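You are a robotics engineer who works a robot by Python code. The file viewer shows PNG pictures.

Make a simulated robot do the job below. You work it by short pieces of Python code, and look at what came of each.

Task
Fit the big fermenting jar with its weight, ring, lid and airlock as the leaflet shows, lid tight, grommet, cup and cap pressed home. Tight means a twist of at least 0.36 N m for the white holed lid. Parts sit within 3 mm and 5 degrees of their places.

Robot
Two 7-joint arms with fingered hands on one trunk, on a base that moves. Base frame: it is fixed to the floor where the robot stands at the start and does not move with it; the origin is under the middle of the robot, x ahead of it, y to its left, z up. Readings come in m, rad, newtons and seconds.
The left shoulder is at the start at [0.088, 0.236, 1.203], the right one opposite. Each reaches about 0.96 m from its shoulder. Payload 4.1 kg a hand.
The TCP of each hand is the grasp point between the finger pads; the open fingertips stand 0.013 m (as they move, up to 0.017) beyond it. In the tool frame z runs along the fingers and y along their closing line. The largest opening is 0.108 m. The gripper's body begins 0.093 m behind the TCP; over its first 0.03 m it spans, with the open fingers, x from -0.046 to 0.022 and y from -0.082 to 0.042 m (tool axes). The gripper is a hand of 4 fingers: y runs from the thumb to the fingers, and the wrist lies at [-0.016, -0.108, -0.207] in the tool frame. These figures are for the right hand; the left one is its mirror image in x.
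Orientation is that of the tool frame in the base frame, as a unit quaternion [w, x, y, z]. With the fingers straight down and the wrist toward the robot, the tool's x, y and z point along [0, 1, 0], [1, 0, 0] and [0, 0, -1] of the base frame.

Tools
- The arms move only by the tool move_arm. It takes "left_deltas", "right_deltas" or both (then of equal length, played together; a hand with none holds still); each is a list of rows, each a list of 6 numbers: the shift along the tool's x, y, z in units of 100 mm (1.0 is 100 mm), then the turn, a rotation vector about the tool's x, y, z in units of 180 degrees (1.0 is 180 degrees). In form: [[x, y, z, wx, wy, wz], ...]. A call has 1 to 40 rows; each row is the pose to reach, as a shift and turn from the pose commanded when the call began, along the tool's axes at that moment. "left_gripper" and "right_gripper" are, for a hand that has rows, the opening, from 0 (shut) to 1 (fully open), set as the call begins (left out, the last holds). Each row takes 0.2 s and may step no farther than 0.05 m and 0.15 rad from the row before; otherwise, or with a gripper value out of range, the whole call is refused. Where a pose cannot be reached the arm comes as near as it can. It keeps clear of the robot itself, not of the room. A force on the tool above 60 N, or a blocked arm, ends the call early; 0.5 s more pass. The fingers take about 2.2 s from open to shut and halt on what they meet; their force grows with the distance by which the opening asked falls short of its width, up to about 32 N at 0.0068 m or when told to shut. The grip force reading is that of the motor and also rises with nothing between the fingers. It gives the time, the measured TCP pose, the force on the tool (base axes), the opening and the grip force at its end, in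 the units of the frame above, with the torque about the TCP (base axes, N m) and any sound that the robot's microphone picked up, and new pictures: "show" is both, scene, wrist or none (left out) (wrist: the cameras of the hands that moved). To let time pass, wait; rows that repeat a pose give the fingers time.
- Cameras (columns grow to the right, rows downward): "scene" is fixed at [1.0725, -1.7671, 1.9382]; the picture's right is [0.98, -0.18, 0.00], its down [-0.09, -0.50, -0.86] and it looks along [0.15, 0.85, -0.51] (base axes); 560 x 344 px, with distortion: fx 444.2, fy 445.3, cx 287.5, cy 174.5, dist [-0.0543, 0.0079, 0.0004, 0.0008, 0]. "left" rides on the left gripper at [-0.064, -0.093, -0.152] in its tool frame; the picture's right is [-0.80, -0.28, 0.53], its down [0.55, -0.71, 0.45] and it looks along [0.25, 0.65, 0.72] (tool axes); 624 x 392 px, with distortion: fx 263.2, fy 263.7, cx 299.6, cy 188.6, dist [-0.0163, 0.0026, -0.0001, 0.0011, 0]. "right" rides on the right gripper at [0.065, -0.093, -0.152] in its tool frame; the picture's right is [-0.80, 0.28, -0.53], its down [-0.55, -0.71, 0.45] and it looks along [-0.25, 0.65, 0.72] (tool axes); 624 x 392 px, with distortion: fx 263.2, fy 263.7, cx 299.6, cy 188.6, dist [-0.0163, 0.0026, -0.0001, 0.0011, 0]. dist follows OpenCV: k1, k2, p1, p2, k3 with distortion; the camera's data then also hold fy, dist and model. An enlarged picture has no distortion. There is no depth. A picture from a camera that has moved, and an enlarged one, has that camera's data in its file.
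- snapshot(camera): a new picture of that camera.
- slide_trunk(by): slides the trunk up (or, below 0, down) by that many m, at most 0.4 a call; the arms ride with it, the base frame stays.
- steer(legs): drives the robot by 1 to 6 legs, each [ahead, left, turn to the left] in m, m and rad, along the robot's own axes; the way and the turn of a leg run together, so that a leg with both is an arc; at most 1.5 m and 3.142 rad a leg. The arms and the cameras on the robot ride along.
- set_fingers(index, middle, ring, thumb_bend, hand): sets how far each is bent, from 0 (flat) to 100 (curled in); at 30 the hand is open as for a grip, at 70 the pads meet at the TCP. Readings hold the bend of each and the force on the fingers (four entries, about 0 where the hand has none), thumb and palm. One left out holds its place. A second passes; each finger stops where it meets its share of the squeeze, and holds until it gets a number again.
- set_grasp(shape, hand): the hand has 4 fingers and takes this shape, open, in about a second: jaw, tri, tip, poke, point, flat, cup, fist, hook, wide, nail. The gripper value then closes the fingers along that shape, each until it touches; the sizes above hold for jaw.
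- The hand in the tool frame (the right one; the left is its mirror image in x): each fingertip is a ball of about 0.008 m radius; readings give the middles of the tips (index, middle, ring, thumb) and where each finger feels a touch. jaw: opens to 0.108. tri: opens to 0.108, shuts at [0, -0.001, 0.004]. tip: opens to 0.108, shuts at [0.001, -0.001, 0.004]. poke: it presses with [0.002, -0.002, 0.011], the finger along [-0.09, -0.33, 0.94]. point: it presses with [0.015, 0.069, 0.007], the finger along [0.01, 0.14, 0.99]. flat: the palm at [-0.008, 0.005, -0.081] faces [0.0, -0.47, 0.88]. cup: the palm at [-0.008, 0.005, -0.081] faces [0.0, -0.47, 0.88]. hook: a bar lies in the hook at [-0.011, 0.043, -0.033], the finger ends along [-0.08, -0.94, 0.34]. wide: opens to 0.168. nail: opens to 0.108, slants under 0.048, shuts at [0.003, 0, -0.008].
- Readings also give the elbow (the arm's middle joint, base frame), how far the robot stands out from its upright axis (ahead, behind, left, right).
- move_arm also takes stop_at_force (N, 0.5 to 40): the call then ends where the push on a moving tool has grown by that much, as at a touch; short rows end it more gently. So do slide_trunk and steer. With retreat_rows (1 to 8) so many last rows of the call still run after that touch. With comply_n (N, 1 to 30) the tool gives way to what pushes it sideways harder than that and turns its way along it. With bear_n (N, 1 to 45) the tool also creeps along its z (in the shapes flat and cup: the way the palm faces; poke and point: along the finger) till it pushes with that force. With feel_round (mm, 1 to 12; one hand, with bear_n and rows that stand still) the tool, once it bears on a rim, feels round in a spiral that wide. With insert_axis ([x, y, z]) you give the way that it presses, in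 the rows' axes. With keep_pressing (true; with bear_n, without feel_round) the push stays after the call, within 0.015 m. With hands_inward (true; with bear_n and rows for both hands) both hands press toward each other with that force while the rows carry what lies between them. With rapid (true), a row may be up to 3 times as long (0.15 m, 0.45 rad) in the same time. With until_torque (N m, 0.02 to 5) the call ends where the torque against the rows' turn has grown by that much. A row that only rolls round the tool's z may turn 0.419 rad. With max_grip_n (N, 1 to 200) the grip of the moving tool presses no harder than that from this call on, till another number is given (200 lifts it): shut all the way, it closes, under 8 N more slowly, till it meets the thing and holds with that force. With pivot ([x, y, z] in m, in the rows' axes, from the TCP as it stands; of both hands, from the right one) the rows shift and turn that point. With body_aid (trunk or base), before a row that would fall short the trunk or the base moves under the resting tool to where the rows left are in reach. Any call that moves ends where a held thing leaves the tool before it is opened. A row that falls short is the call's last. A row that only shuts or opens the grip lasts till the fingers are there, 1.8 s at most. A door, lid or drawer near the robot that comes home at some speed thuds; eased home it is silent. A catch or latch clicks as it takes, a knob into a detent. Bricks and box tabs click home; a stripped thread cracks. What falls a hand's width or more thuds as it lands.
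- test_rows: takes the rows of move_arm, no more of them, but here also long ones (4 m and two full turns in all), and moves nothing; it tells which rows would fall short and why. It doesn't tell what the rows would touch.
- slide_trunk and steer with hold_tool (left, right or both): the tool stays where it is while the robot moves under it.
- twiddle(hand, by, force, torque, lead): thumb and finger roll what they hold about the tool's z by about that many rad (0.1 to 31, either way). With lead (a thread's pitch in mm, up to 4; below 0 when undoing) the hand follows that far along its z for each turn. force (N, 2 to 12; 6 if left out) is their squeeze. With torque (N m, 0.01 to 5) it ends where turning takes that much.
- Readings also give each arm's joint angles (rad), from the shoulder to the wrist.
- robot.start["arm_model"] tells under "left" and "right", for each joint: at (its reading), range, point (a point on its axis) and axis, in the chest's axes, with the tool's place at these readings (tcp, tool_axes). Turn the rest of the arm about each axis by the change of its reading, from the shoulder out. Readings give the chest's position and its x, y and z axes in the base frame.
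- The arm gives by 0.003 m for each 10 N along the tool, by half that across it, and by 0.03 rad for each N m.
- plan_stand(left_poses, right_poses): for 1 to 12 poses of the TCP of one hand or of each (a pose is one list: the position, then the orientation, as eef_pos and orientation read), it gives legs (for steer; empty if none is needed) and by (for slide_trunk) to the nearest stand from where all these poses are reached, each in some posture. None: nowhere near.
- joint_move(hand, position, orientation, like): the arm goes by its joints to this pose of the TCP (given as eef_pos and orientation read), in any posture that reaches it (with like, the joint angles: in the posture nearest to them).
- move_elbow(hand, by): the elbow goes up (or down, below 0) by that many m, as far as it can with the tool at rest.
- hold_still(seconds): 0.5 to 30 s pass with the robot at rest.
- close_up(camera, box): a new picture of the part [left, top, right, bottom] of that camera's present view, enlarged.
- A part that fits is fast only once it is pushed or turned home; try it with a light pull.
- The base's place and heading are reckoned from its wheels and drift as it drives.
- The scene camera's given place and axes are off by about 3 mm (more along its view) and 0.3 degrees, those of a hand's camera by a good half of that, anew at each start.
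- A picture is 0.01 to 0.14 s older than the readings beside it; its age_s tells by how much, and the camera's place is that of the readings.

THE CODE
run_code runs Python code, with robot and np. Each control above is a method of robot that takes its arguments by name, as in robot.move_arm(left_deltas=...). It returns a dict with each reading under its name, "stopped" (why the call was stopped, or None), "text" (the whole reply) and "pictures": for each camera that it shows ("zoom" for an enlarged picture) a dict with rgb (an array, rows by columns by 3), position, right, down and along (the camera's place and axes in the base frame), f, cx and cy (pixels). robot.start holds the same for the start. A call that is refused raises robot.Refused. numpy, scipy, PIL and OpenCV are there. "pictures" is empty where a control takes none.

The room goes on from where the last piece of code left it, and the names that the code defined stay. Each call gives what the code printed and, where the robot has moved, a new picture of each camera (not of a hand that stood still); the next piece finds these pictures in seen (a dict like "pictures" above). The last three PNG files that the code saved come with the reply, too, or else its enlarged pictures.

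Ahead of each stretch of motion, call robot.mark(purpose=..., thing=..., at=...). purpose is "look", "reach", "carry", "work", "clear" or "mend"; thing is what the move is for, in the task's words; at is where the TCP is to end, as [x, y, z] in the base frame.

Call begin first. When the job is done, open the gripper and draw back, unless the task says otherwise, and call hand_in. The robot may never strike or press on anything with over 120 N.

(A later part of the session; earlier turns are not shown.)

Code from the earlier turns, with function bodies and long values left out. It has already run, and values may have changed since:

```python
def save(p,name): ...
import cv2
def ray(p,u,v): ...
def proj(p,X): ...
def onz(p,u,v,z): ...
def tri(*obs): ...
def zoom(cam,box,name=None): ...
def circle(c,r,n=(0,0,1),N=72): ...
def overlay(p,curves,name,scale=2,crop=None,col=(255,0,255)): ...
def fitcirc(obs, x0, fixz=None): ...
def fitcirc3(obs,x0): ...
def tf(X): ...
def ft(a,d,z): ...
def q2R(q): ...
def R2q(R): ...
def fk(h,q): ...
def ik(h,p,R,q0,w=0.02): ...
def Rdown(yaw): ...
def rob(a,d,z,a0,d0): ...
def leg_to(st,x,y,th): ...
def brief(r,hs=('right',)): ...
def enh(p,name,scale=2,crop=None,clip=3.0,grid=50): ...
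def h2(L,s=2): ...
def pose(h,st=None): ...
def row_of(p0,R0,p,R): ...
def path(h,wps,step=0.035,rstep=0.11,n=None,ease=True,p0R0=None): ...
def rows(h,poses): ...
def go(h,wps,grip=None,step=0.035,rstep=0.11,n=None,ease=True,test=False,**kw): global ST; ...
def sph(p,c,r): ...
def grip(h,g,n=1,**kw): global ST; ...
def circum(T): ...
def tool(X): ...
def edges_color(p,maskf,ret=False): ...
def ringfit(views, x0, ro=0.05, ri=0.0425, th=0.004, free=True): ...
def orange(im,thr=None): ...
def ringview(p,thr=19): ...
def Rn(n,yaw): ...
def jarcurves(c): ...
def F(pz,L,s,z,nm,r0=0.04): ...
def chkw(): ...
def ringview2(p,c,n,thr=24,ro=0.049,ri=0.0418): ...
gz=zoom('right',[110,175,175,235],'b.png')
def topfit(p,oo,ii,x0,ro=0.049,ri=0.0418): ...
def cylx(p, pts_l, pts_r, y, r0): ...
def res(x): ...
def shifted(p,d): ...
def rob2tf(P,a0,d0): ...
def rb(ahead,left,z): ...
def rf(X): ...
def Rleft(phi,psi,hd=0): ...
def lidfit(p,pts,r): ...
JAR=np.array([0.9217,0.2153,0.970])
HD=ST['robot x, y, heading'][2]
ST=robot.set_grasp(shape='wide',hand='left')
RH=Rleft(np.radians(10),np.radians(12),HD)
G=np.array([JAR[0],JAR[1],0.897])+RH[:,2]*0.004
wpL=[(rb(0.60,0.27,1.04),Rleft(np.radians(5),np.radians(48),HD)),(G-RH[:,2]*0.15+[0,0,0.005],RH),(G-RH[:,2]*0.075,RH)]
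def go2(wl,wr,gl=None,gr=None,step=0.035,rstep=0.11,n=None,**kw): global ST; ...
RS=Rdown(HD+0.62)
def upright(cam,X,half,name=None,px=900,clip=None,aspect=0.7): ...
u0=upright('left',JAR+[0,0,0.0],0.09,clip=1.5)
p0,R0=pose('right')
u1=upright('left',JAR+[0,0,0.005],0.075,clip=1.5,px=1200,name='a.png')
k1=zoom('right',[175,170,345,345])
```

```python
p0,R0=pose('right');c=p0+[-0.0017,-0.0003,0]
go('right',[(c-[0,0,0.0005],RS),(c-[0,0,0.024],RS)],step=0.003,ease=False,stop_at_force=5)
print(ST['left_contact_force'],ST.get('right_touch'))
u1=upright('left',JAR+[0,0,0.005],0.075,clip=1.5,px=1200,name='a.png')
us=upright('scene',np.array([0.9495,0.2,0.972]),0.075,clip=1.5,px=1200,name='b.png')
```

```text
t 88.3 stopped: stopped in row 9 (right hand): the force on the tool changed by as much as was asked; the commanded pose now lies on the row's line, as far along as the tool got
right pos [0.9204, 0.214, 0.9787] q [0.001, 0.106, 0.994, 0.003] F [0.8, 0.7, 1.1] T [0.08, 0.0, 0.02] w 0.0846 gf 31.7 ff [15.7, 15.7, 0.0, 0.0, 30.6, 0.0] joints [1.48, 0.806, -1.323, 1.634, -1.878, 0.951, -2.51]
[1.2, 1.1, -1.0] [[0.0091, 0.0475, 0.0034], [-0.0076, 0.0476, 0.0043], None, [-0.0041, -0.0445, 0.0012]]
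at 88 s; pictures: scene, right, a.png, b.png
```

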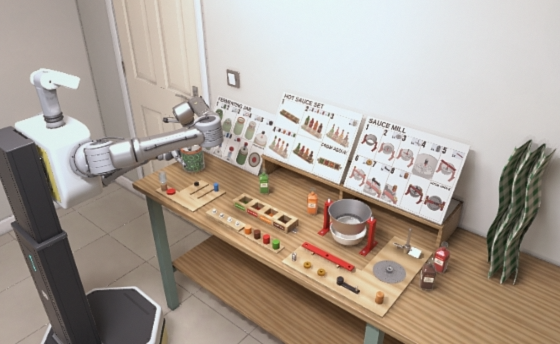

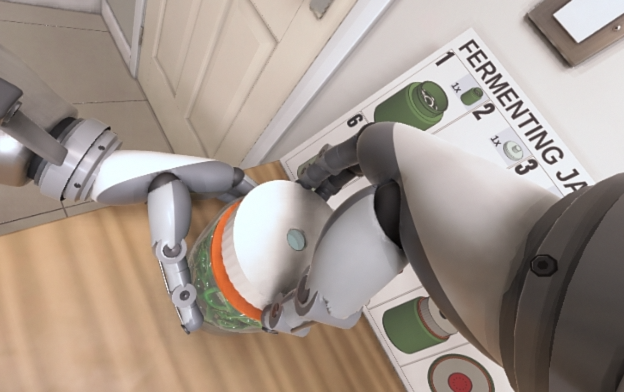

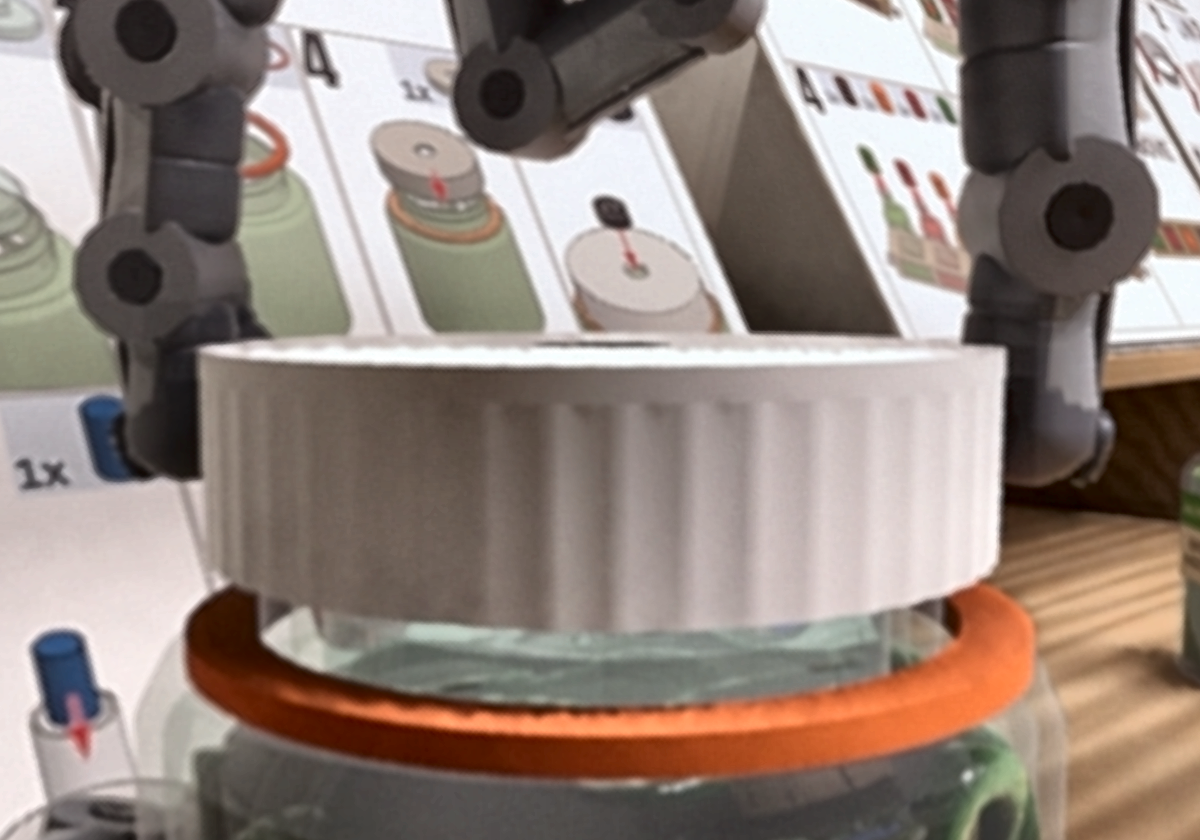

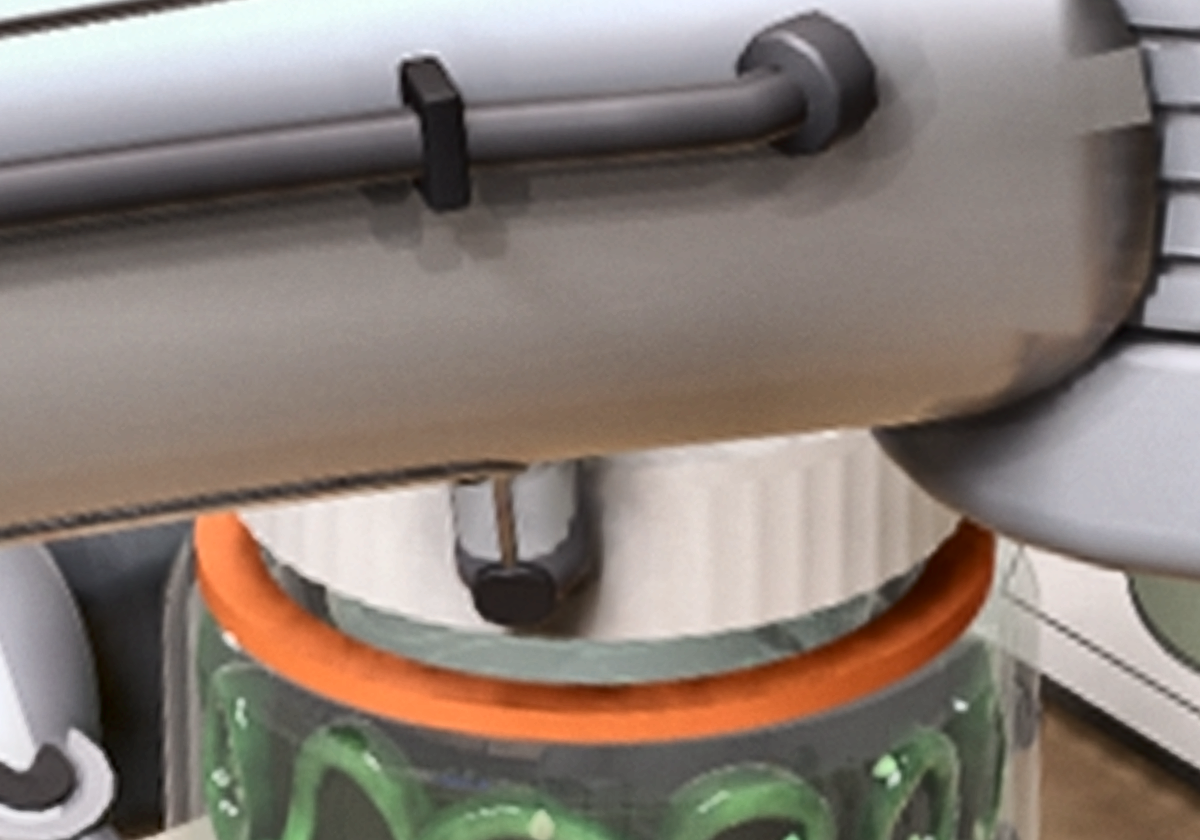

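```python
robot.mark(purpose='work',thing='white holed lid',at=[0.9204,0.214,0.976])
def turnrows(ang,st=0.17):
    N=int(np.ceil(abs(ang)/st))+1;u=np.arange(1,N+1)/N;u=0.7*u+0.3*(3*u**2-2*u**3)
    return [[0,0,0,0,0,float(ang*s/np.pi)] for s in u]
rw=turnrows(2.05)
r=robot.test_rows(right_deltas=rw);print(r['text'])
def yaw_of(h='right'):
    R=pose(h)[1];return float(np.arctan2(R[1,1],R[0,1])-HD)
if 'every row is in reach' in r['text']:
    ST=robot.move_arm(right_deltas=rw,bear_n=6,until_torque=0.5);brief(ST,('right','left'));print(yaw_of(),ST['text'].split('\n')[-3:])
    u1=upright('left',JAR+[0,0,0.005],0.075,clip=1.5,px=1200,name='a.png')
```

```text
every row is in reach
right fingertips at the last pose, as now bent (base frame): [[0.966, 0.19, 0.974], [0.954, 0.175, 0.974], [0.9, 0.196, 1.049], [0.879, 0.241, 0.975]]
t 91.6 stopped: None
right pos [0.9202, 0.2161, 0.9755] q [-0.001, 0.904, 0.427, 0.003] F [0.4, 6.4, 6.8] T [-0.09, -0.15, 0.05] w 0.0845 gf 32.5 ff [15.4, 14.8, 0.0, 0.0, 32.1, 0.1] joints [1.606, 0.325, -1.335, 1.1, -1.923, 2.037, -0.723]
left pos [0.9228, 0.2123, 0.8962] q [0.595, 0.251, 0.736, -0.205] F [0.2, -2.1, 0.0] T [-0.04, -0.01, -0.04] w 0.1059 gf 26.1 ff [17.1, 10.1, 7.0, 0.0, 35.0, 0.0] joints [0.246, 0.215, -0.463, 1.899, 0.518, -0.599, 1.269]
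-1.426238745028715 ['stands out: [0.718, 0.289, 0.373, 0.306]', 'chest position: [0.4427, -0.207, 1.1868]', 'chest axes: [[0.7401, 0.6724, -0.0039], [-0.6724, 0.7402, -0.001], [0.0023, 0.0034, 1.0]]']
at 92 s; pictures: scene, right, a.png
```

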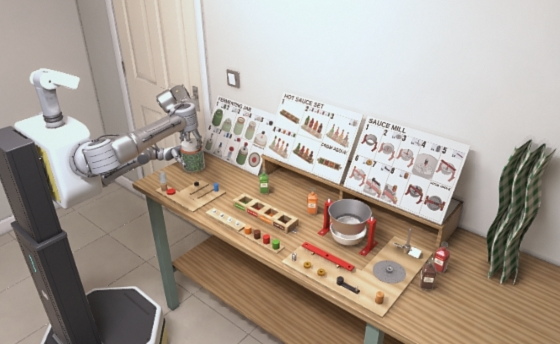

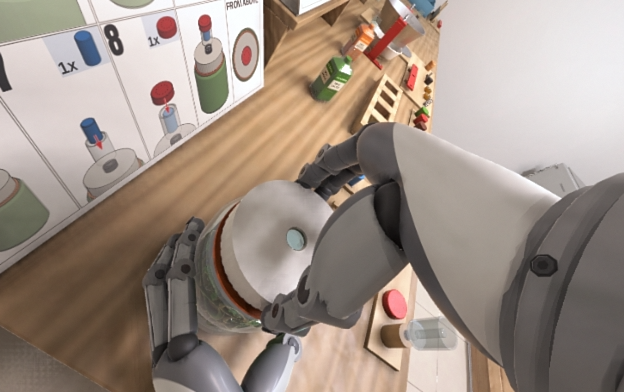

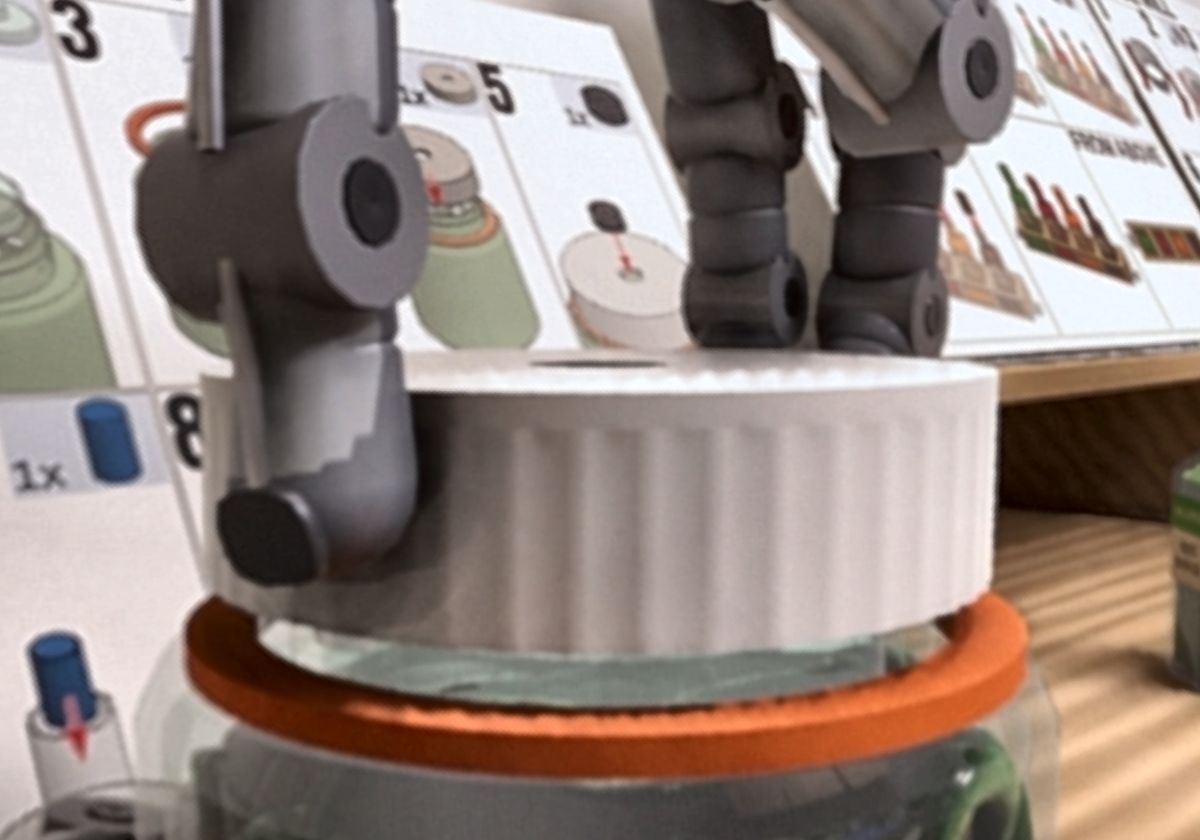

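```python
AX=np.array([0.9207,0.2150])
def regrip(z,yaw0=0.62):
    global ST
    ST=robot.move_arm(right_deltas=[[0,0,0,0,0,0]],right_gripper=1.0);brief(ST)
    R1=Rdown(HD+yaw0);p1=np.r_[AX,z]-R1@np.array([-0.001,0.001,0])
    go('right',[(p1,R1)],rstep=0.125,ease=False)
    grip('right',0)
regrip(0.9765)
```

```text
t 94.1 stopped: None
right pos [0.9206, 0.2148, 0.9767] q [0.001, 0.904, 0.428, 0.004] F [0.2, 0.6, 0.2] T [-0.01, 0.04, -0.01] w 0.1051 gf 0.1 ff [0.1, 0.0, 0.0, 0.1, 0.1, 0.0] joints [1.611, 0.325, -1.344, 1.1, -1.918, 2.035, -0.721]
t 98.2 stopped: None
right pos [0.9202, 0.2152, 0.9739] q [-0.002, 0.108, 0.994, 0.001] F [-0.2, 0.4, 0.0] T [-0.01, 0.0, -0.01] w 0.1051 gf 0.1 ff [0.0, 0.1, 0.0, 0.0, 0.0, 0.0] joints [1.6, 0.813, -1.513, 1.628, -1.805, 0.822, -2.461]
t 99.8 stopped: None
right pos [0.9198, 0.2141, 0.9733] q [-0.002, 0.109, 0.994, 0.0] F [1.0, -1.5, 0.8] T [-0.02, -0.01, 0.0] w 0.0847 gf 32.3 ff [15.3, 14.9, 0.0, 0.1, 31.2, 0.0] joints [1.6, 0.813, -1.515, 1.627, -1.803, 0.824, -2.459]
[[0.0106, 0.0512, 0.0049], [-0.0087, 0.0533, 0.0044], [-0.0267, -0.0072, -0.066], [-0.0055, -0.0478, 0.0031]]
at 100 s; pictures: scene, right
```

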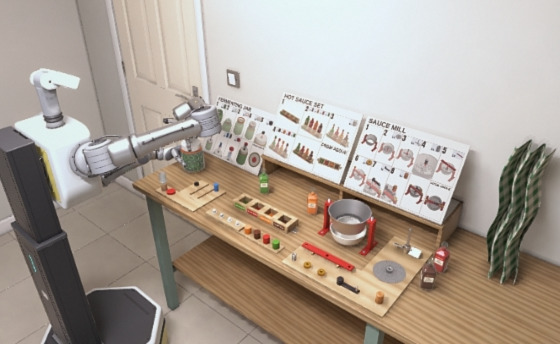

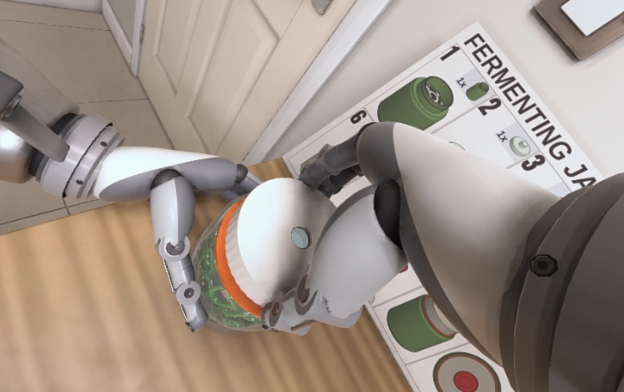

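```python
def stroke(ang,st,tq,bear=5):
    global ST
    p0,R0=pose('right');pv=R0.T@(np.r_[AX,p0[2]]-p0);pv=[float(np.clip(pv[0],-0.003,0.003)),float(np.clip(pv[1],-0.003,0.003)),0.0]
    y0=yaw_of()
    ST=robot.move_arm(right_deltas=turnrows(ang,st),bear_n=bear,until_torque=tq,pivot=pv);brief(ST,('right','left'));print('pivot',pv,'turned',y0-yaw_of())
    for l in ST['text'].split('\n'):
        if any(w in l for w in ('sound','click','crack','thud','torque against')): print(l)
stroke(1.98,0.14,0.48)
u1=upright('left',JAR+[0,0,0.005],0.075,clip=1.5,px=1200,name='a.png')
```

```text
t 103.6 stopped: None
right pos [0.9196, 0.2183, 0.9714] q [-0.001, 0.889, 0.458, 0.0] F [0.7, 1.8, 3.8] T [0.06, 0.02, 0.04] w 0.0857 gf 31.8 ff [14.1, 15.1, 0.0, 0.0, 29.9, 0.0] joints [1.698, 0.339, -1.522, 1.115, -1.766, 1.895, -0.738]
left pos [0.9228, 0.2127, 0.8962] q [0.594, 0.251, 0.736, -0.204] F [-0.6, -1.3, -0.5] T [0.01, 0.01, -0.06] w 0.1071 gf 26.4 ff [14.0, 10.2, 8.3, 0.0, 33.2, 0.1] joints [0.246, 0.216, -0.463, 1.899, 0.52, -0.599, 1.269]
pivot [-0.0006835671018010573, 0.0010736507184067412, 0.0] turned 1.9717052911256214
at 104 s; pictures: scene, right, a.png
```

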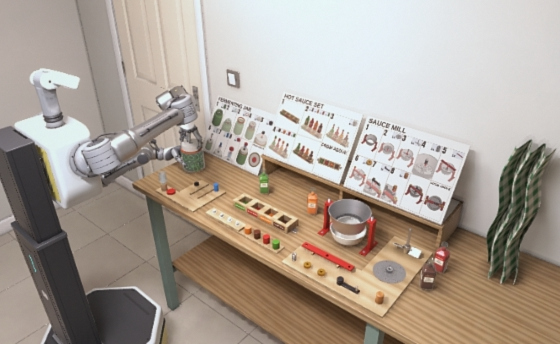

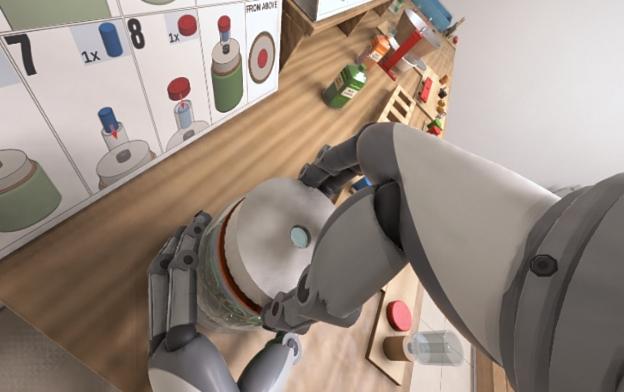

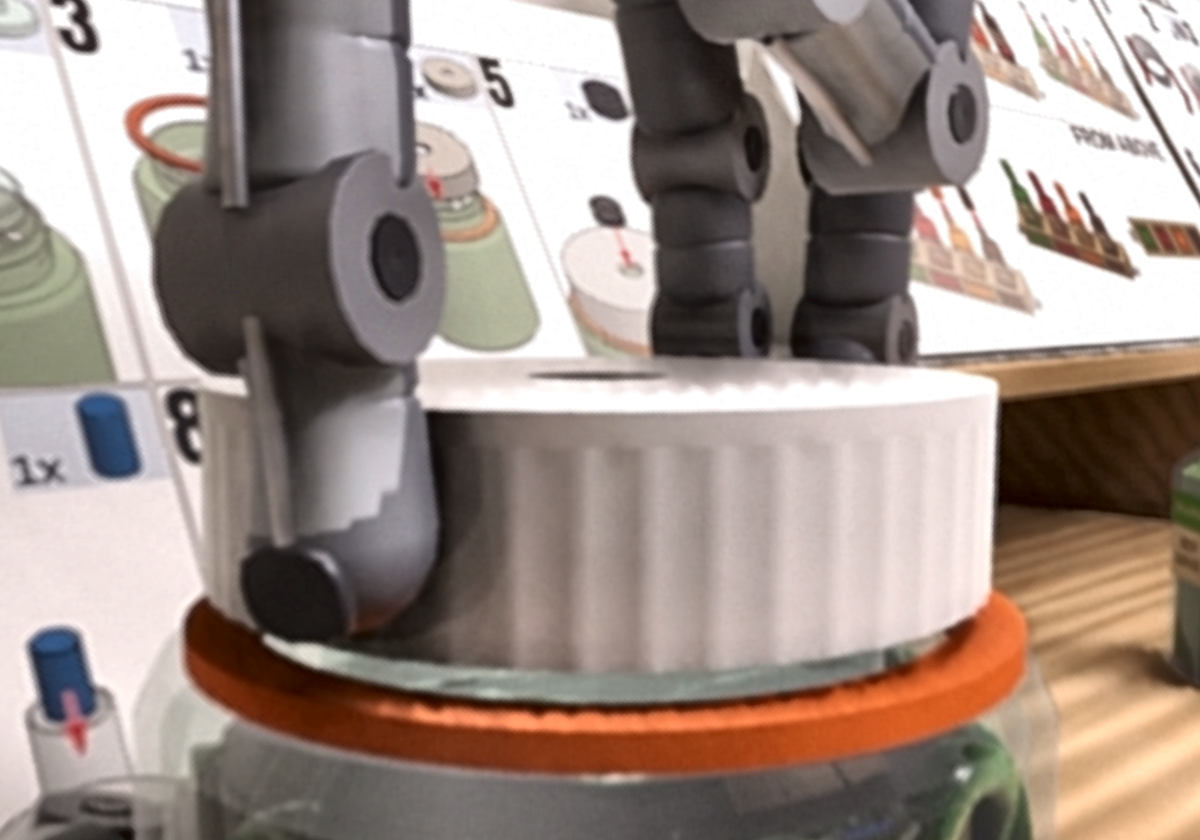

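```python
def regrip(z,yaw0=0.62,gn=18):
    global ST
    ST=robot.move_arm(right_deltas=[[0,0,0,0,0,0]],right_gripper=1.0);brief(ST)
    R1=Rdown(HD+yaw0);p1=np.r_[AX,z]-R1@np.array([-0.001,0.001,0])
    go('right',[(p1,R1)],rstep=0.14,ease=False)
    grip('right',0,max_grip_n=gn)
regrip(0.9755)
stroke(1.98,0.10,0.22)
u1=upright('left',JAR+[0,0,0.005],0.075,clip=1.5,px=1200,name='a.png')
```

```text
t 105.7 stopped: None
right pos [0.9198, 0.2186, 0.9716] q [-0.001, 0.889, 0.458, 0.0] F [0.3, 0.1, -0.5] T [0.01, 0.02, 0.01] w 0.103 gf 0.0 ff [0.1, 0.1, 0.0, 0.0, 0.1, 0.0] joints [1.698, 0.337, -1.524, 1.112, -1.765, 1.897, -0.74]
t 109.2 stopped: None
right pos [0.9204, 0.2118, 0.9711] q [-0.001, 0.108, 0.994, 0.002] F [-0.9, 1.0, -0.6] T [-0.01, 0.02, -0.02] w 0.1026 gf 0.1 ff [0.0, 0.0, 0.0, 0.0, 0.0, 0.0] joints [1.639, 0.82, -1.566, 1.637, -1.789, 0.789, -2.442]
t 110.7 stopped: None
right pos [0.9207, 0.2119, 0.9707] q [-0.002, 0.111, 0.994, 0.0] F [1.1, 1.3, 0.7] T [-0.02, 0.01, 0.01] w 0.0842 gf 17.6 ff [9.7, 9.3, 0.0, 0.0, 18.3, 0.1] joints [1.637, 0.82, -1.564, 1.637, -1.789, 0.789, -2.44]
[[0.0098, 0.0547, 0.0034], [-0.0094, 0.0551, 0.0038], [-0.0265, -0.0068, -0.0653], [-0.0049, -0.0475, 0.0027]]
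t 115.4 stopped: None
right pos [0.9173, 0.2189, 0.9698] q [0.001, 0.889, 0.457, -0.001] F [6.2, 5.4, 3.0] T [0.02, -0.05, 0.11] w 0.0833 gf 18.0 ff [10.1, 9.5, 0.0, 0.1, 17.6, 0.0] joints [1.728, 0.333, -1.574, 1.112, -1.714, 1.871, -0.73]
left pos [0.922, 0.2131, 0.8964] q [0.595, 0.251, 0.736, -0.204] F [-2.0, -0.7, 1.2] T [-0.01, 0.03, -0.03] w 0.1073 gf 25.9 ff [13.8, 10.5, 8.1, 0.1, 33.9, 0.0] joints [0.246, 0.216, -0.461, 1.904, 0.517, -0.604, 1.272]
pivot [0.000683823939557818, 0.003, 0.0] turned 1.969508160462698
at 115 s; pictures: scene, a.png
```

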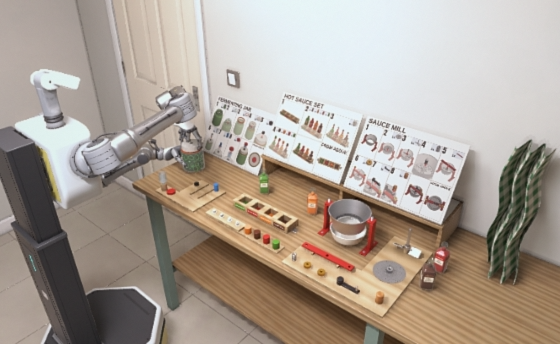

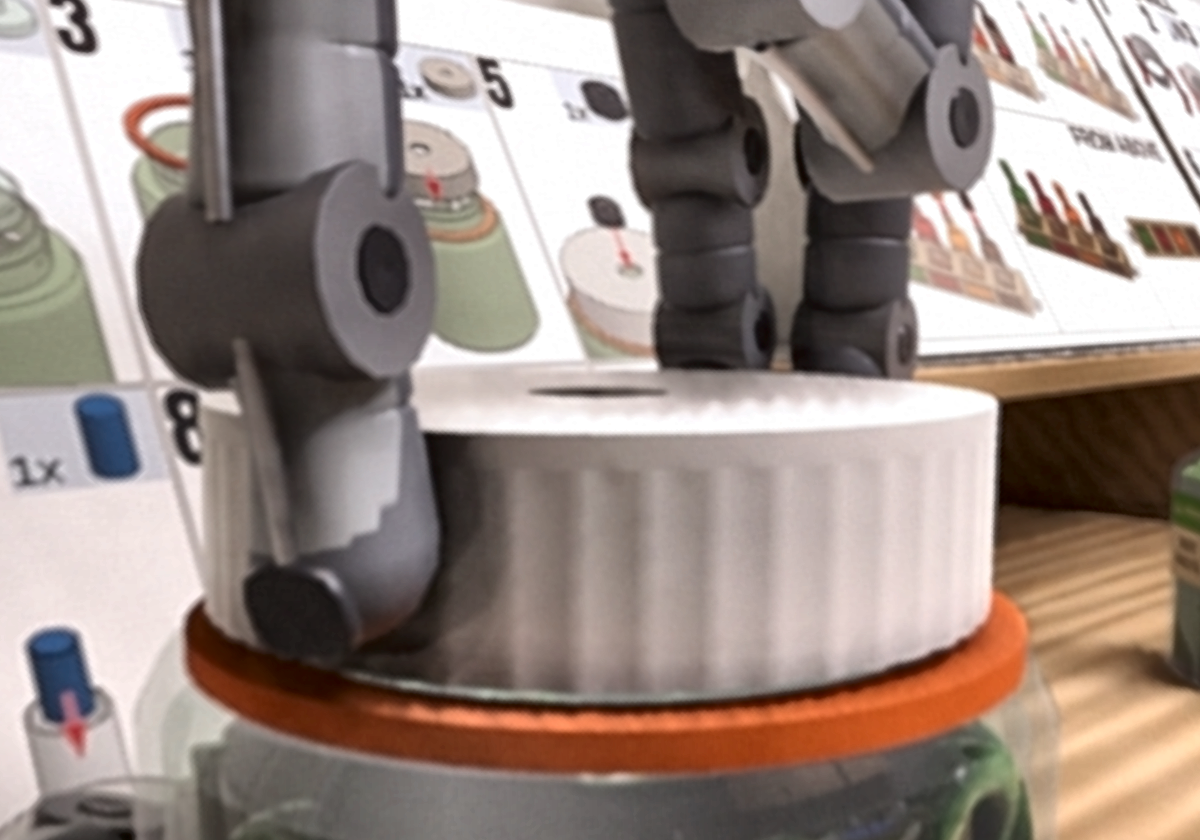

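```python
regrip(0.9775)
p0,R0=pose('right');print(R0.T@(np.r_[AX,p0[2]]-p0))
stroke(1.98,0.08,0.22,bear=4)
u1=upright('left',JAR+[0,0,0.005],0.075,clip=1.5,px=1200,name='a.png')
```

```text
t 118.2 stopped: None
right pos [0.9176, 0.2187, 0.9701] q [0.002, 0.889, 0.457, -0.001] F [0.6, -0.2, 0.7] T [-0.03, -0.01, 0.04] w 0.1043 gf 0.1 ff [0.0, 0.0, 0.0, 0.0, 0.1, 0.1] joints [1.73, 0.332, -1.576, 1.108, -1.714, 1.871, -0.731]
t 121.8 stopped: None
right pos [0.9181, 0.2114, 0.9757] q [-0.003, 0.11, 0.994, 0.002] F [-0.2, 0.1, 0.1] T [0.02, 0.01, 0.0] w 0.1026 gf 0.1 ff [0.0, 0.1, 0.1, 0.0, 0.1, 0.1] joints [1.674, 0.819, -1.614, 1.639, -1.765, 0.757, -2.426]
t 123.1 stopped: None
right pos [0.9184, 0.2118, 0.9754] q [-0.004, 0.109, 0.994, -0.001] F [0.5, 0.9, -0.3] T [-0.02, 0.0, 0.05] w 0.0873 gf 18.0 ff [7.8, 6.9, 0.0, 0.0, 14.2, 0.1] joints [1.674, 0.819, -1.613, 1.637, -1.765, 0.757, -2.429]
[[0.01, 0.0553, 0.0048], [-0.0103, 0.0553, 0.0039], [-0.0277, -0.0074, -0.0622], [-0.0047, -0.0469, 0.0035]]
[-0.0016  0.0036 -0.    ]
t 128.8 stopped: None
right pos [0.9195, 0.2205, 0.9713] q [-0.002, 0.89, 0.455, 0.002] F [1.7, 6.0, 4.6] T [0.01, 0.1, 0.09] w 0.0838 gf 17.8 ff [8.9, 8.3, 0.0, 0.1, 18.0, 0.1] joints [1.756, 0.335, -1.623, 1.108, -1.667, 1.833, -0.726]
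left pos [0.9216, 0.2131, 0.8966] q [0.596, 0.252, 0.735, -0.203] F [-1.5, -0.1, 0.5] T [0.07, -0.06, -0.03] w 0.1067 gf 26.1 ff [14.5, 10.7, 8.6, 0.1, 33.3, 0.0] joints [0.246, 0.216, -0.463, 1.902, 0.518, -0.599, 1.269]
pivot [-0.0015517844177715403, 0.003, 0.0] turned 1.9779640915761272
at 129 s; pictures: scene, a.png
```

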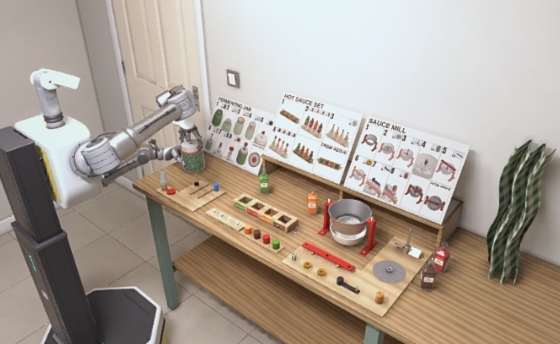

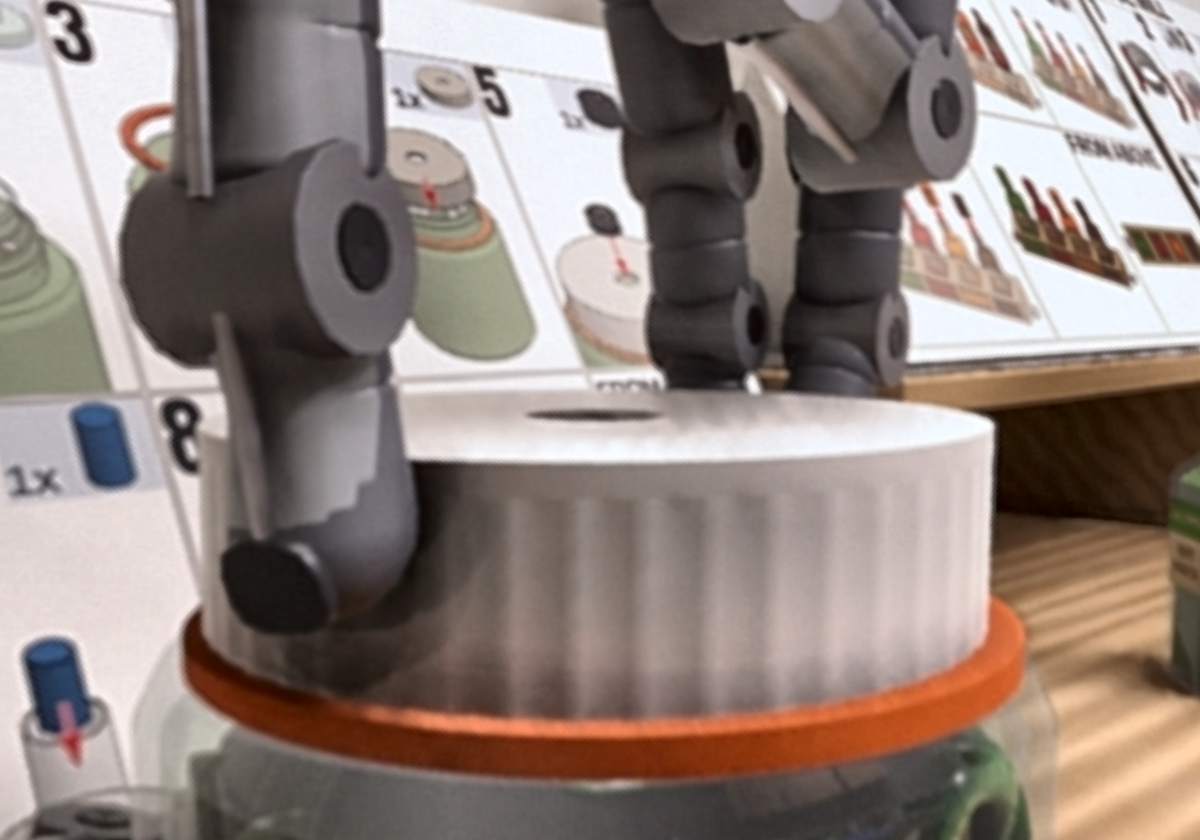

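```python
regrip(0.9755,yaw0=0.5,gn=20)
stroke(1.85,0.06,0.22,bear=4)
u1=upright('left',JAR+[0,0,0.005],0.075,clip=1.5,px=1200,name='a.png')
```

```text
t 132.5 stopped: None
right pos [0.9199, 0.2203, 0.9727] q [-0.002, 0.89, 0.455, 0.0] F [-0.6, -0.6, 0.7] T [0.02, -0.01, -0.01] w 0.1025 gf 0.1 ff [0.1, 0.0, 0.1, 0.0, 0.0, 0.0] joints [1.756, 0.335, -1.625, 1.103, -1.665, 1.833, -0.731]
t 135.9 stopped: None
right pos [0.919, 0.2111, 0.9729] q [0.001, 0.167, 0.986, -0.002] F [0.0, 0.1, 0.1] T [-0.04, -0.01, 0.01] w 0.1025 gf 0.1 ff [0.1, 0.0, 0.1, 0.0, 0.0, 0.1] joints [1.705, 0.798, -1.637, 1.662, -1.852, 0.813, -2.227]
t 137.6 stopped: None
right pos [0.9195, 0.2109, 0.9728] q [0.001, 0.167, 0.986, -0.003] F [2.8, 0.3, 0.4] T [-0.07, 0.02, 0.02] w 0.0845 gf 19.3 ff [10.4, 9.9, 0.1, 0.1, 19.5, 0.2] joints [1.705, 0.798, -1.637, 1.66, -1.85, 0.815, -2.229]
[[0.0105, 0.0565, 0.0053], [-0.0085, 0.0562, 0.0037], [-0.0276, -0.0075, -0.0655], [-0.0054, -0.046, 0.0029]]
t 138.9 stopped: stopped in row 4 (right hand): the torque grew by the amount asked; the commanded pose is now the measured one
right pos [0.9194, 0.2108, 0.9726] q [-0.002, 0.219, 0.976, -0.004] F [-0.1, 0.7, 0.9] T [0.03, 0.01, -0.01] w 0.0841 gf 20.3 ff [10.0, 9.7, 0.0, 0.0, 19.5, 0.1] joints [1.717, 0.78, -1.637, 1.67, -1.897, 0.878, -2.084]
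left pos [0.9221, 0.2131, 0.8965] q [0.596, 0.252, 0.735, -0.204] F [-0.8, 1.2, 0.0] T [-0.01, -0.07, 0.0] w 0.1072 gf 26.3 ff [11.2, 10.7, 7.7, 0.0, 29.0, 0.1] joints [0.246, 0.218, -0.464, 1.897, 0.525, -0.595, 1.267]
pivot [0.00021700518450748957, 0.003, 0.0] turned 0.1058829290249832
at 139 s; pictures: scene, right, a.png
```

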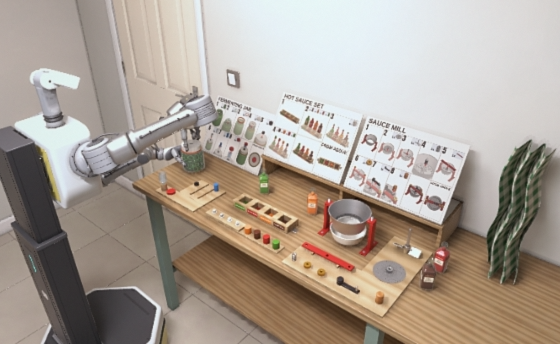

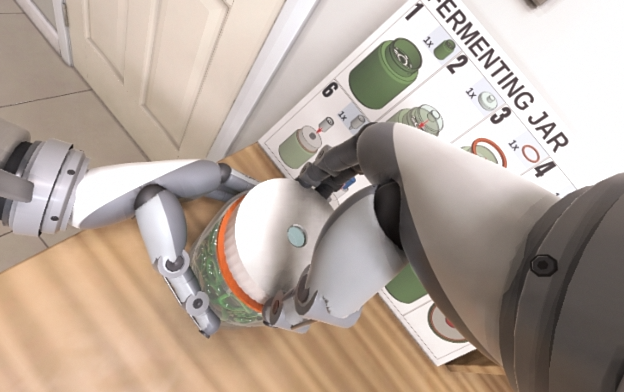

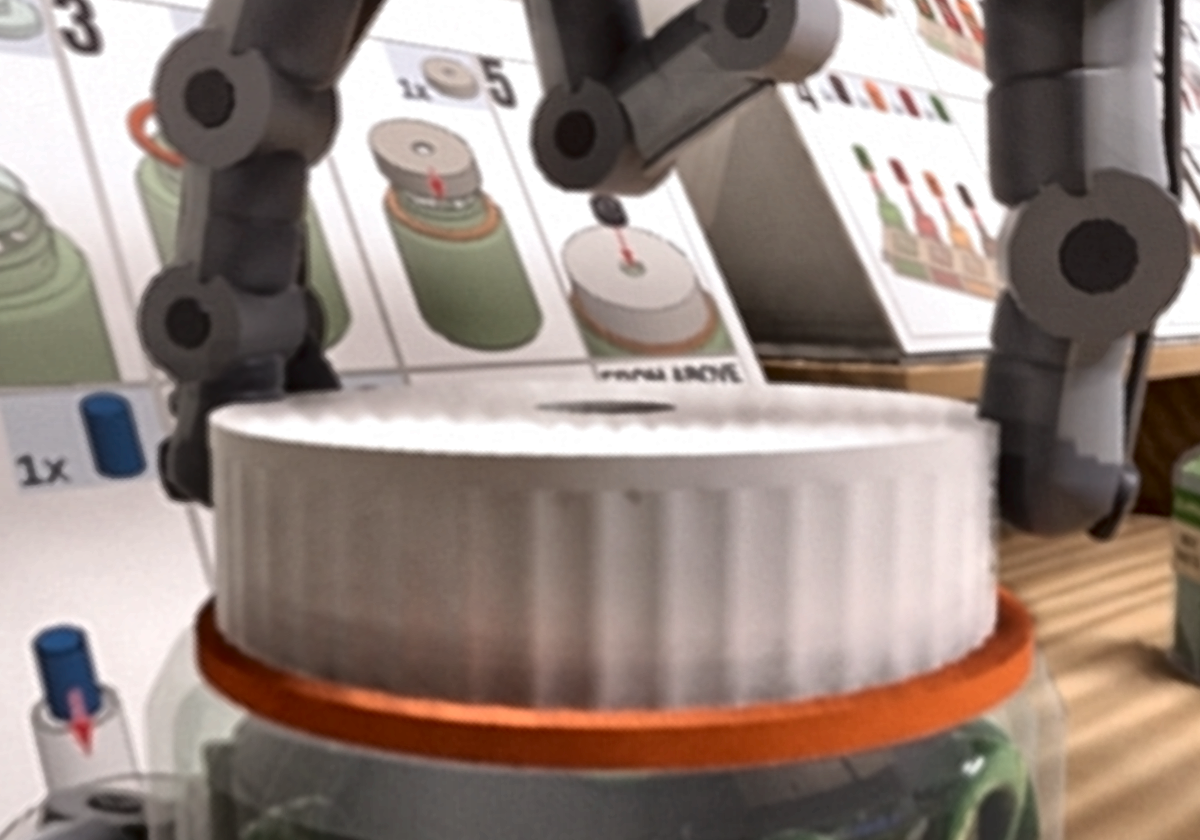

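```python
y0=yaw_of()
rw=[[0,0,0,0,0,float(0.014*(i+1)/np.pi)] for i in range(36)]
ST=robot.move_arm(right_deltas=rw,until_torque=0.46,pivot=[0,0.004,0]);brief(ST,('right','left'));print('turned',y0-yaw_of())
print(ST['text'].split('\n')[-2:]); print([k for k in ST.keys()])
u1=upright('left',JAR+[0,0,0.005],0.075,clip=1.5,px=1200,name='a.png')
```

```text
t 140.4 stopped: stopped in row 4 (right hand): the torque grew by the amount asked; the commanded pose is now the measured one
right pos [0.9194, 0.2108, 0.9727] q [-0.003, 0.231, 0.973, -0.003] F [0.7, -0.1, -0.4] T [0.02, -0.01, 0.26] w 0.0841 gf 20.0 ff [9.9, 9.8, 0.0, 0.1, 19.7, 0.0] joints [1.723, 0.775, -1.637, 1.674, -1.908, 0.897, -2.051]
left pos [0.922, 0.213, 0.8965] q [0.595, 0.253, 0.735, -0.205] F [-0.2, 0.7, 0.7] T [-0.02, -0.01, -0.08] w 0.1072 gf 25.9 ff [11.2, 10.9, 7.8, 0.0, 28.4, 0.0] joints [0.248, 0.225, -0.466, 1.899, 0.532, -0.593, 1.265]
turned 0.024724134183713442
['chest axes: [[0.7402, 0.6724, -0.0044], [-0.6724, 0.7402, 0.0001], [0.0033, 0.0029, 1.0]]', 'stopped in row 4 (right hand): the torque grew by the amount asked; the commanded pose is now the measured one']
['stopped', 'text', 't', 'left_eef_pos', 'left_orientation', 'left_contact_force', 'left_torque', 'left_grip_width', 'left_grasp_force', 'left_shape', 'left_bend', 'left_finger forces', 'left_fingertips', 'left_touch', 'left_joint angles', 'left_elbow', 'right_eef_pos', 'right_orientation', 'right_contact_force', 'right_torque', 'right_grip_width', 'right_grasp_force', 'right_shape', 'right_bend', 'right_finger forces', 'right_fingertips', 'right_touch', 'right_joint angles', 'right_elbow', "right joints allow a turn about the tool's z of", 'trunk travel left (down, up)', 'robot x, y, heading', 'stands out', 'chest position', 'chest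 axes', 'stopped in row 4 (right hand)', 'pictures']
at 140 s; pictures: scene, a.png
```

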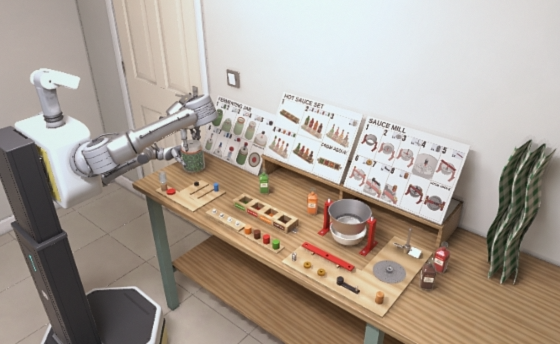

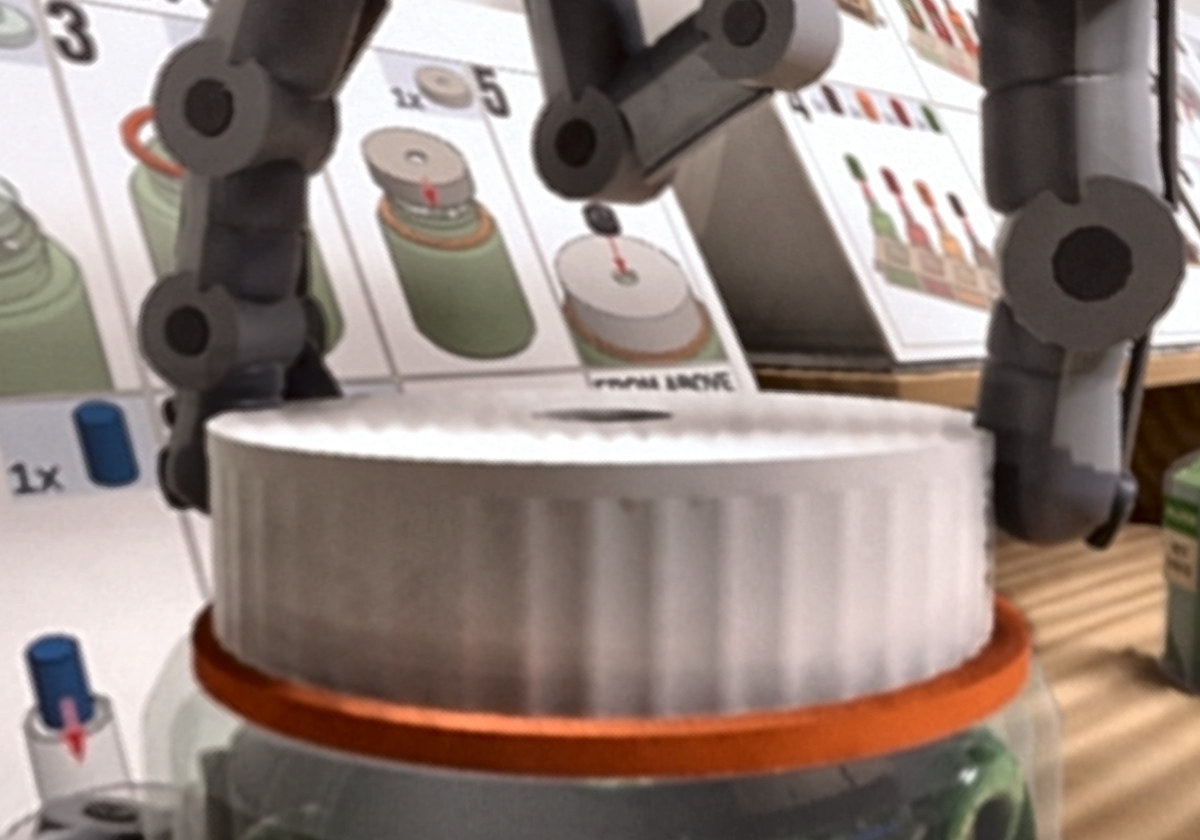

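```python
y0=yaw_of()
rw=[[0,0,0,0,0,float(a/np.pi)] for a in (0.007,0.014,0.019,0.019,0.019,0.019)]
ST=robot.move_arm(right_deltas=rw,until_torque=0.5,pivot=[0,0.004,0]);brief(ST,('right','left'));print('turned',y0-yaw_of())
print([l for l in ST['text'].split('\n') if 'mean' in l or 'sound' in l])
```

```text
t 143.3 stopped: None
right pos [0.9186, 0.2111, 0.9727] q [-0.003, 0.238, 0.971, -0.005] F [1.5, -2.7, -0.2] T [0.04, -0.03, 0.46] w 0.0838 gf 20.3 ff [8.9, 9.8, 0.0, 0.0, 20.8, 0.0] joints [1.724, 0.77, -1.637, 1.674, -1.915, 0.906, -2.03]
left pos [0.9215, 0.2128, 0.8964] q [0.594, 0.256, 0.734, -0.208] F [-0.6, 2.3, -0.3] T [0.02, 0.0, -0.41] w 0.1071 gf 25.9 ff [11.4, 10.1, 7.6, 0.0, 29.7, 0.0] joints [0.251, 0.234, -0.469, 1.897, 0.548, -0.59, 1.262]
turned 0.014546087436451804
['left_mean force: [0.49, 1.08, -0.06]', 'right_mean force: [1.38, -0.51, 0.22]']
at 143 s; pictures: scene
```

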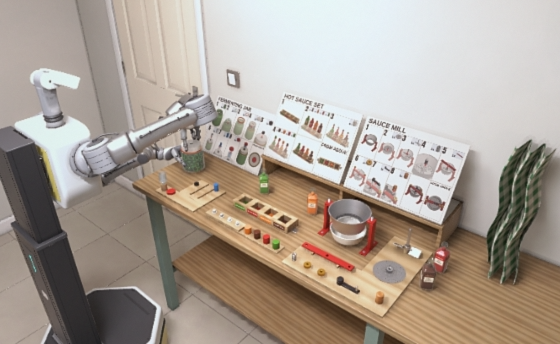

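```python
g_s=upright('scene',np.array([0.964,0.019,0.858]),0.03,px=900,name='a.png',clip=1.5)
a_s=upright('scene',np.array([0.828,0.0,0.893]),0.075,px=1000,name='b.png',clip=1.5,aspect=0.8)
c_s=upright('scene',np.array([1.052,-0.039,0.866]),0.035,px=900,name='c.png',clip=1.5)
F(gz,[(185,185),(220,116),(315,87),(410,117),(442,180),(410,250),(315,283),(220,255)],1,0.862,'grom top',.012)
F(gz,[(188,228),(230,291),(315,318),(400,288),(437,225)],1,0.856,'grom flange bottom',.012)
F(gz,[(256,183),(317,135),(379,182),(317,230)],1,0.862,'chamfer',.006)
F(gz,[(268,188),(317,150),(367,187)],1,0.861,'bore',.004)
F(gz,[(280,213),(317,199),(356,212)],1,0.849,'bore bottom',.004)
for z in (0.862,0.858,0.852,0.849):print(z,onz(gz,317,199,z))
```

```text
grom top [0.9574 0.0275 0.862  0.0117] 0.2
grom flange bottom [0.9563 0.0267 0.856  0.0115] 0.3
chamfer [0.9574 0.0274 0.862  0.0056] 0.0
bore [45.3646 27.2986  0.861  52.1112] 3.0
bore bottom [24.1649 14.4978  0.849  27.3457] 1.1
0.862 [0.9556 0.0264 0.862 ]
0.858 [0.9574 0.0275 0.858 ]
0.852 [0.96   0.0291 0.852 ]
0.849 [0.9613 0.0299 0.849 ]
at 143 s; pictures: a.png, b.png, c.png
```

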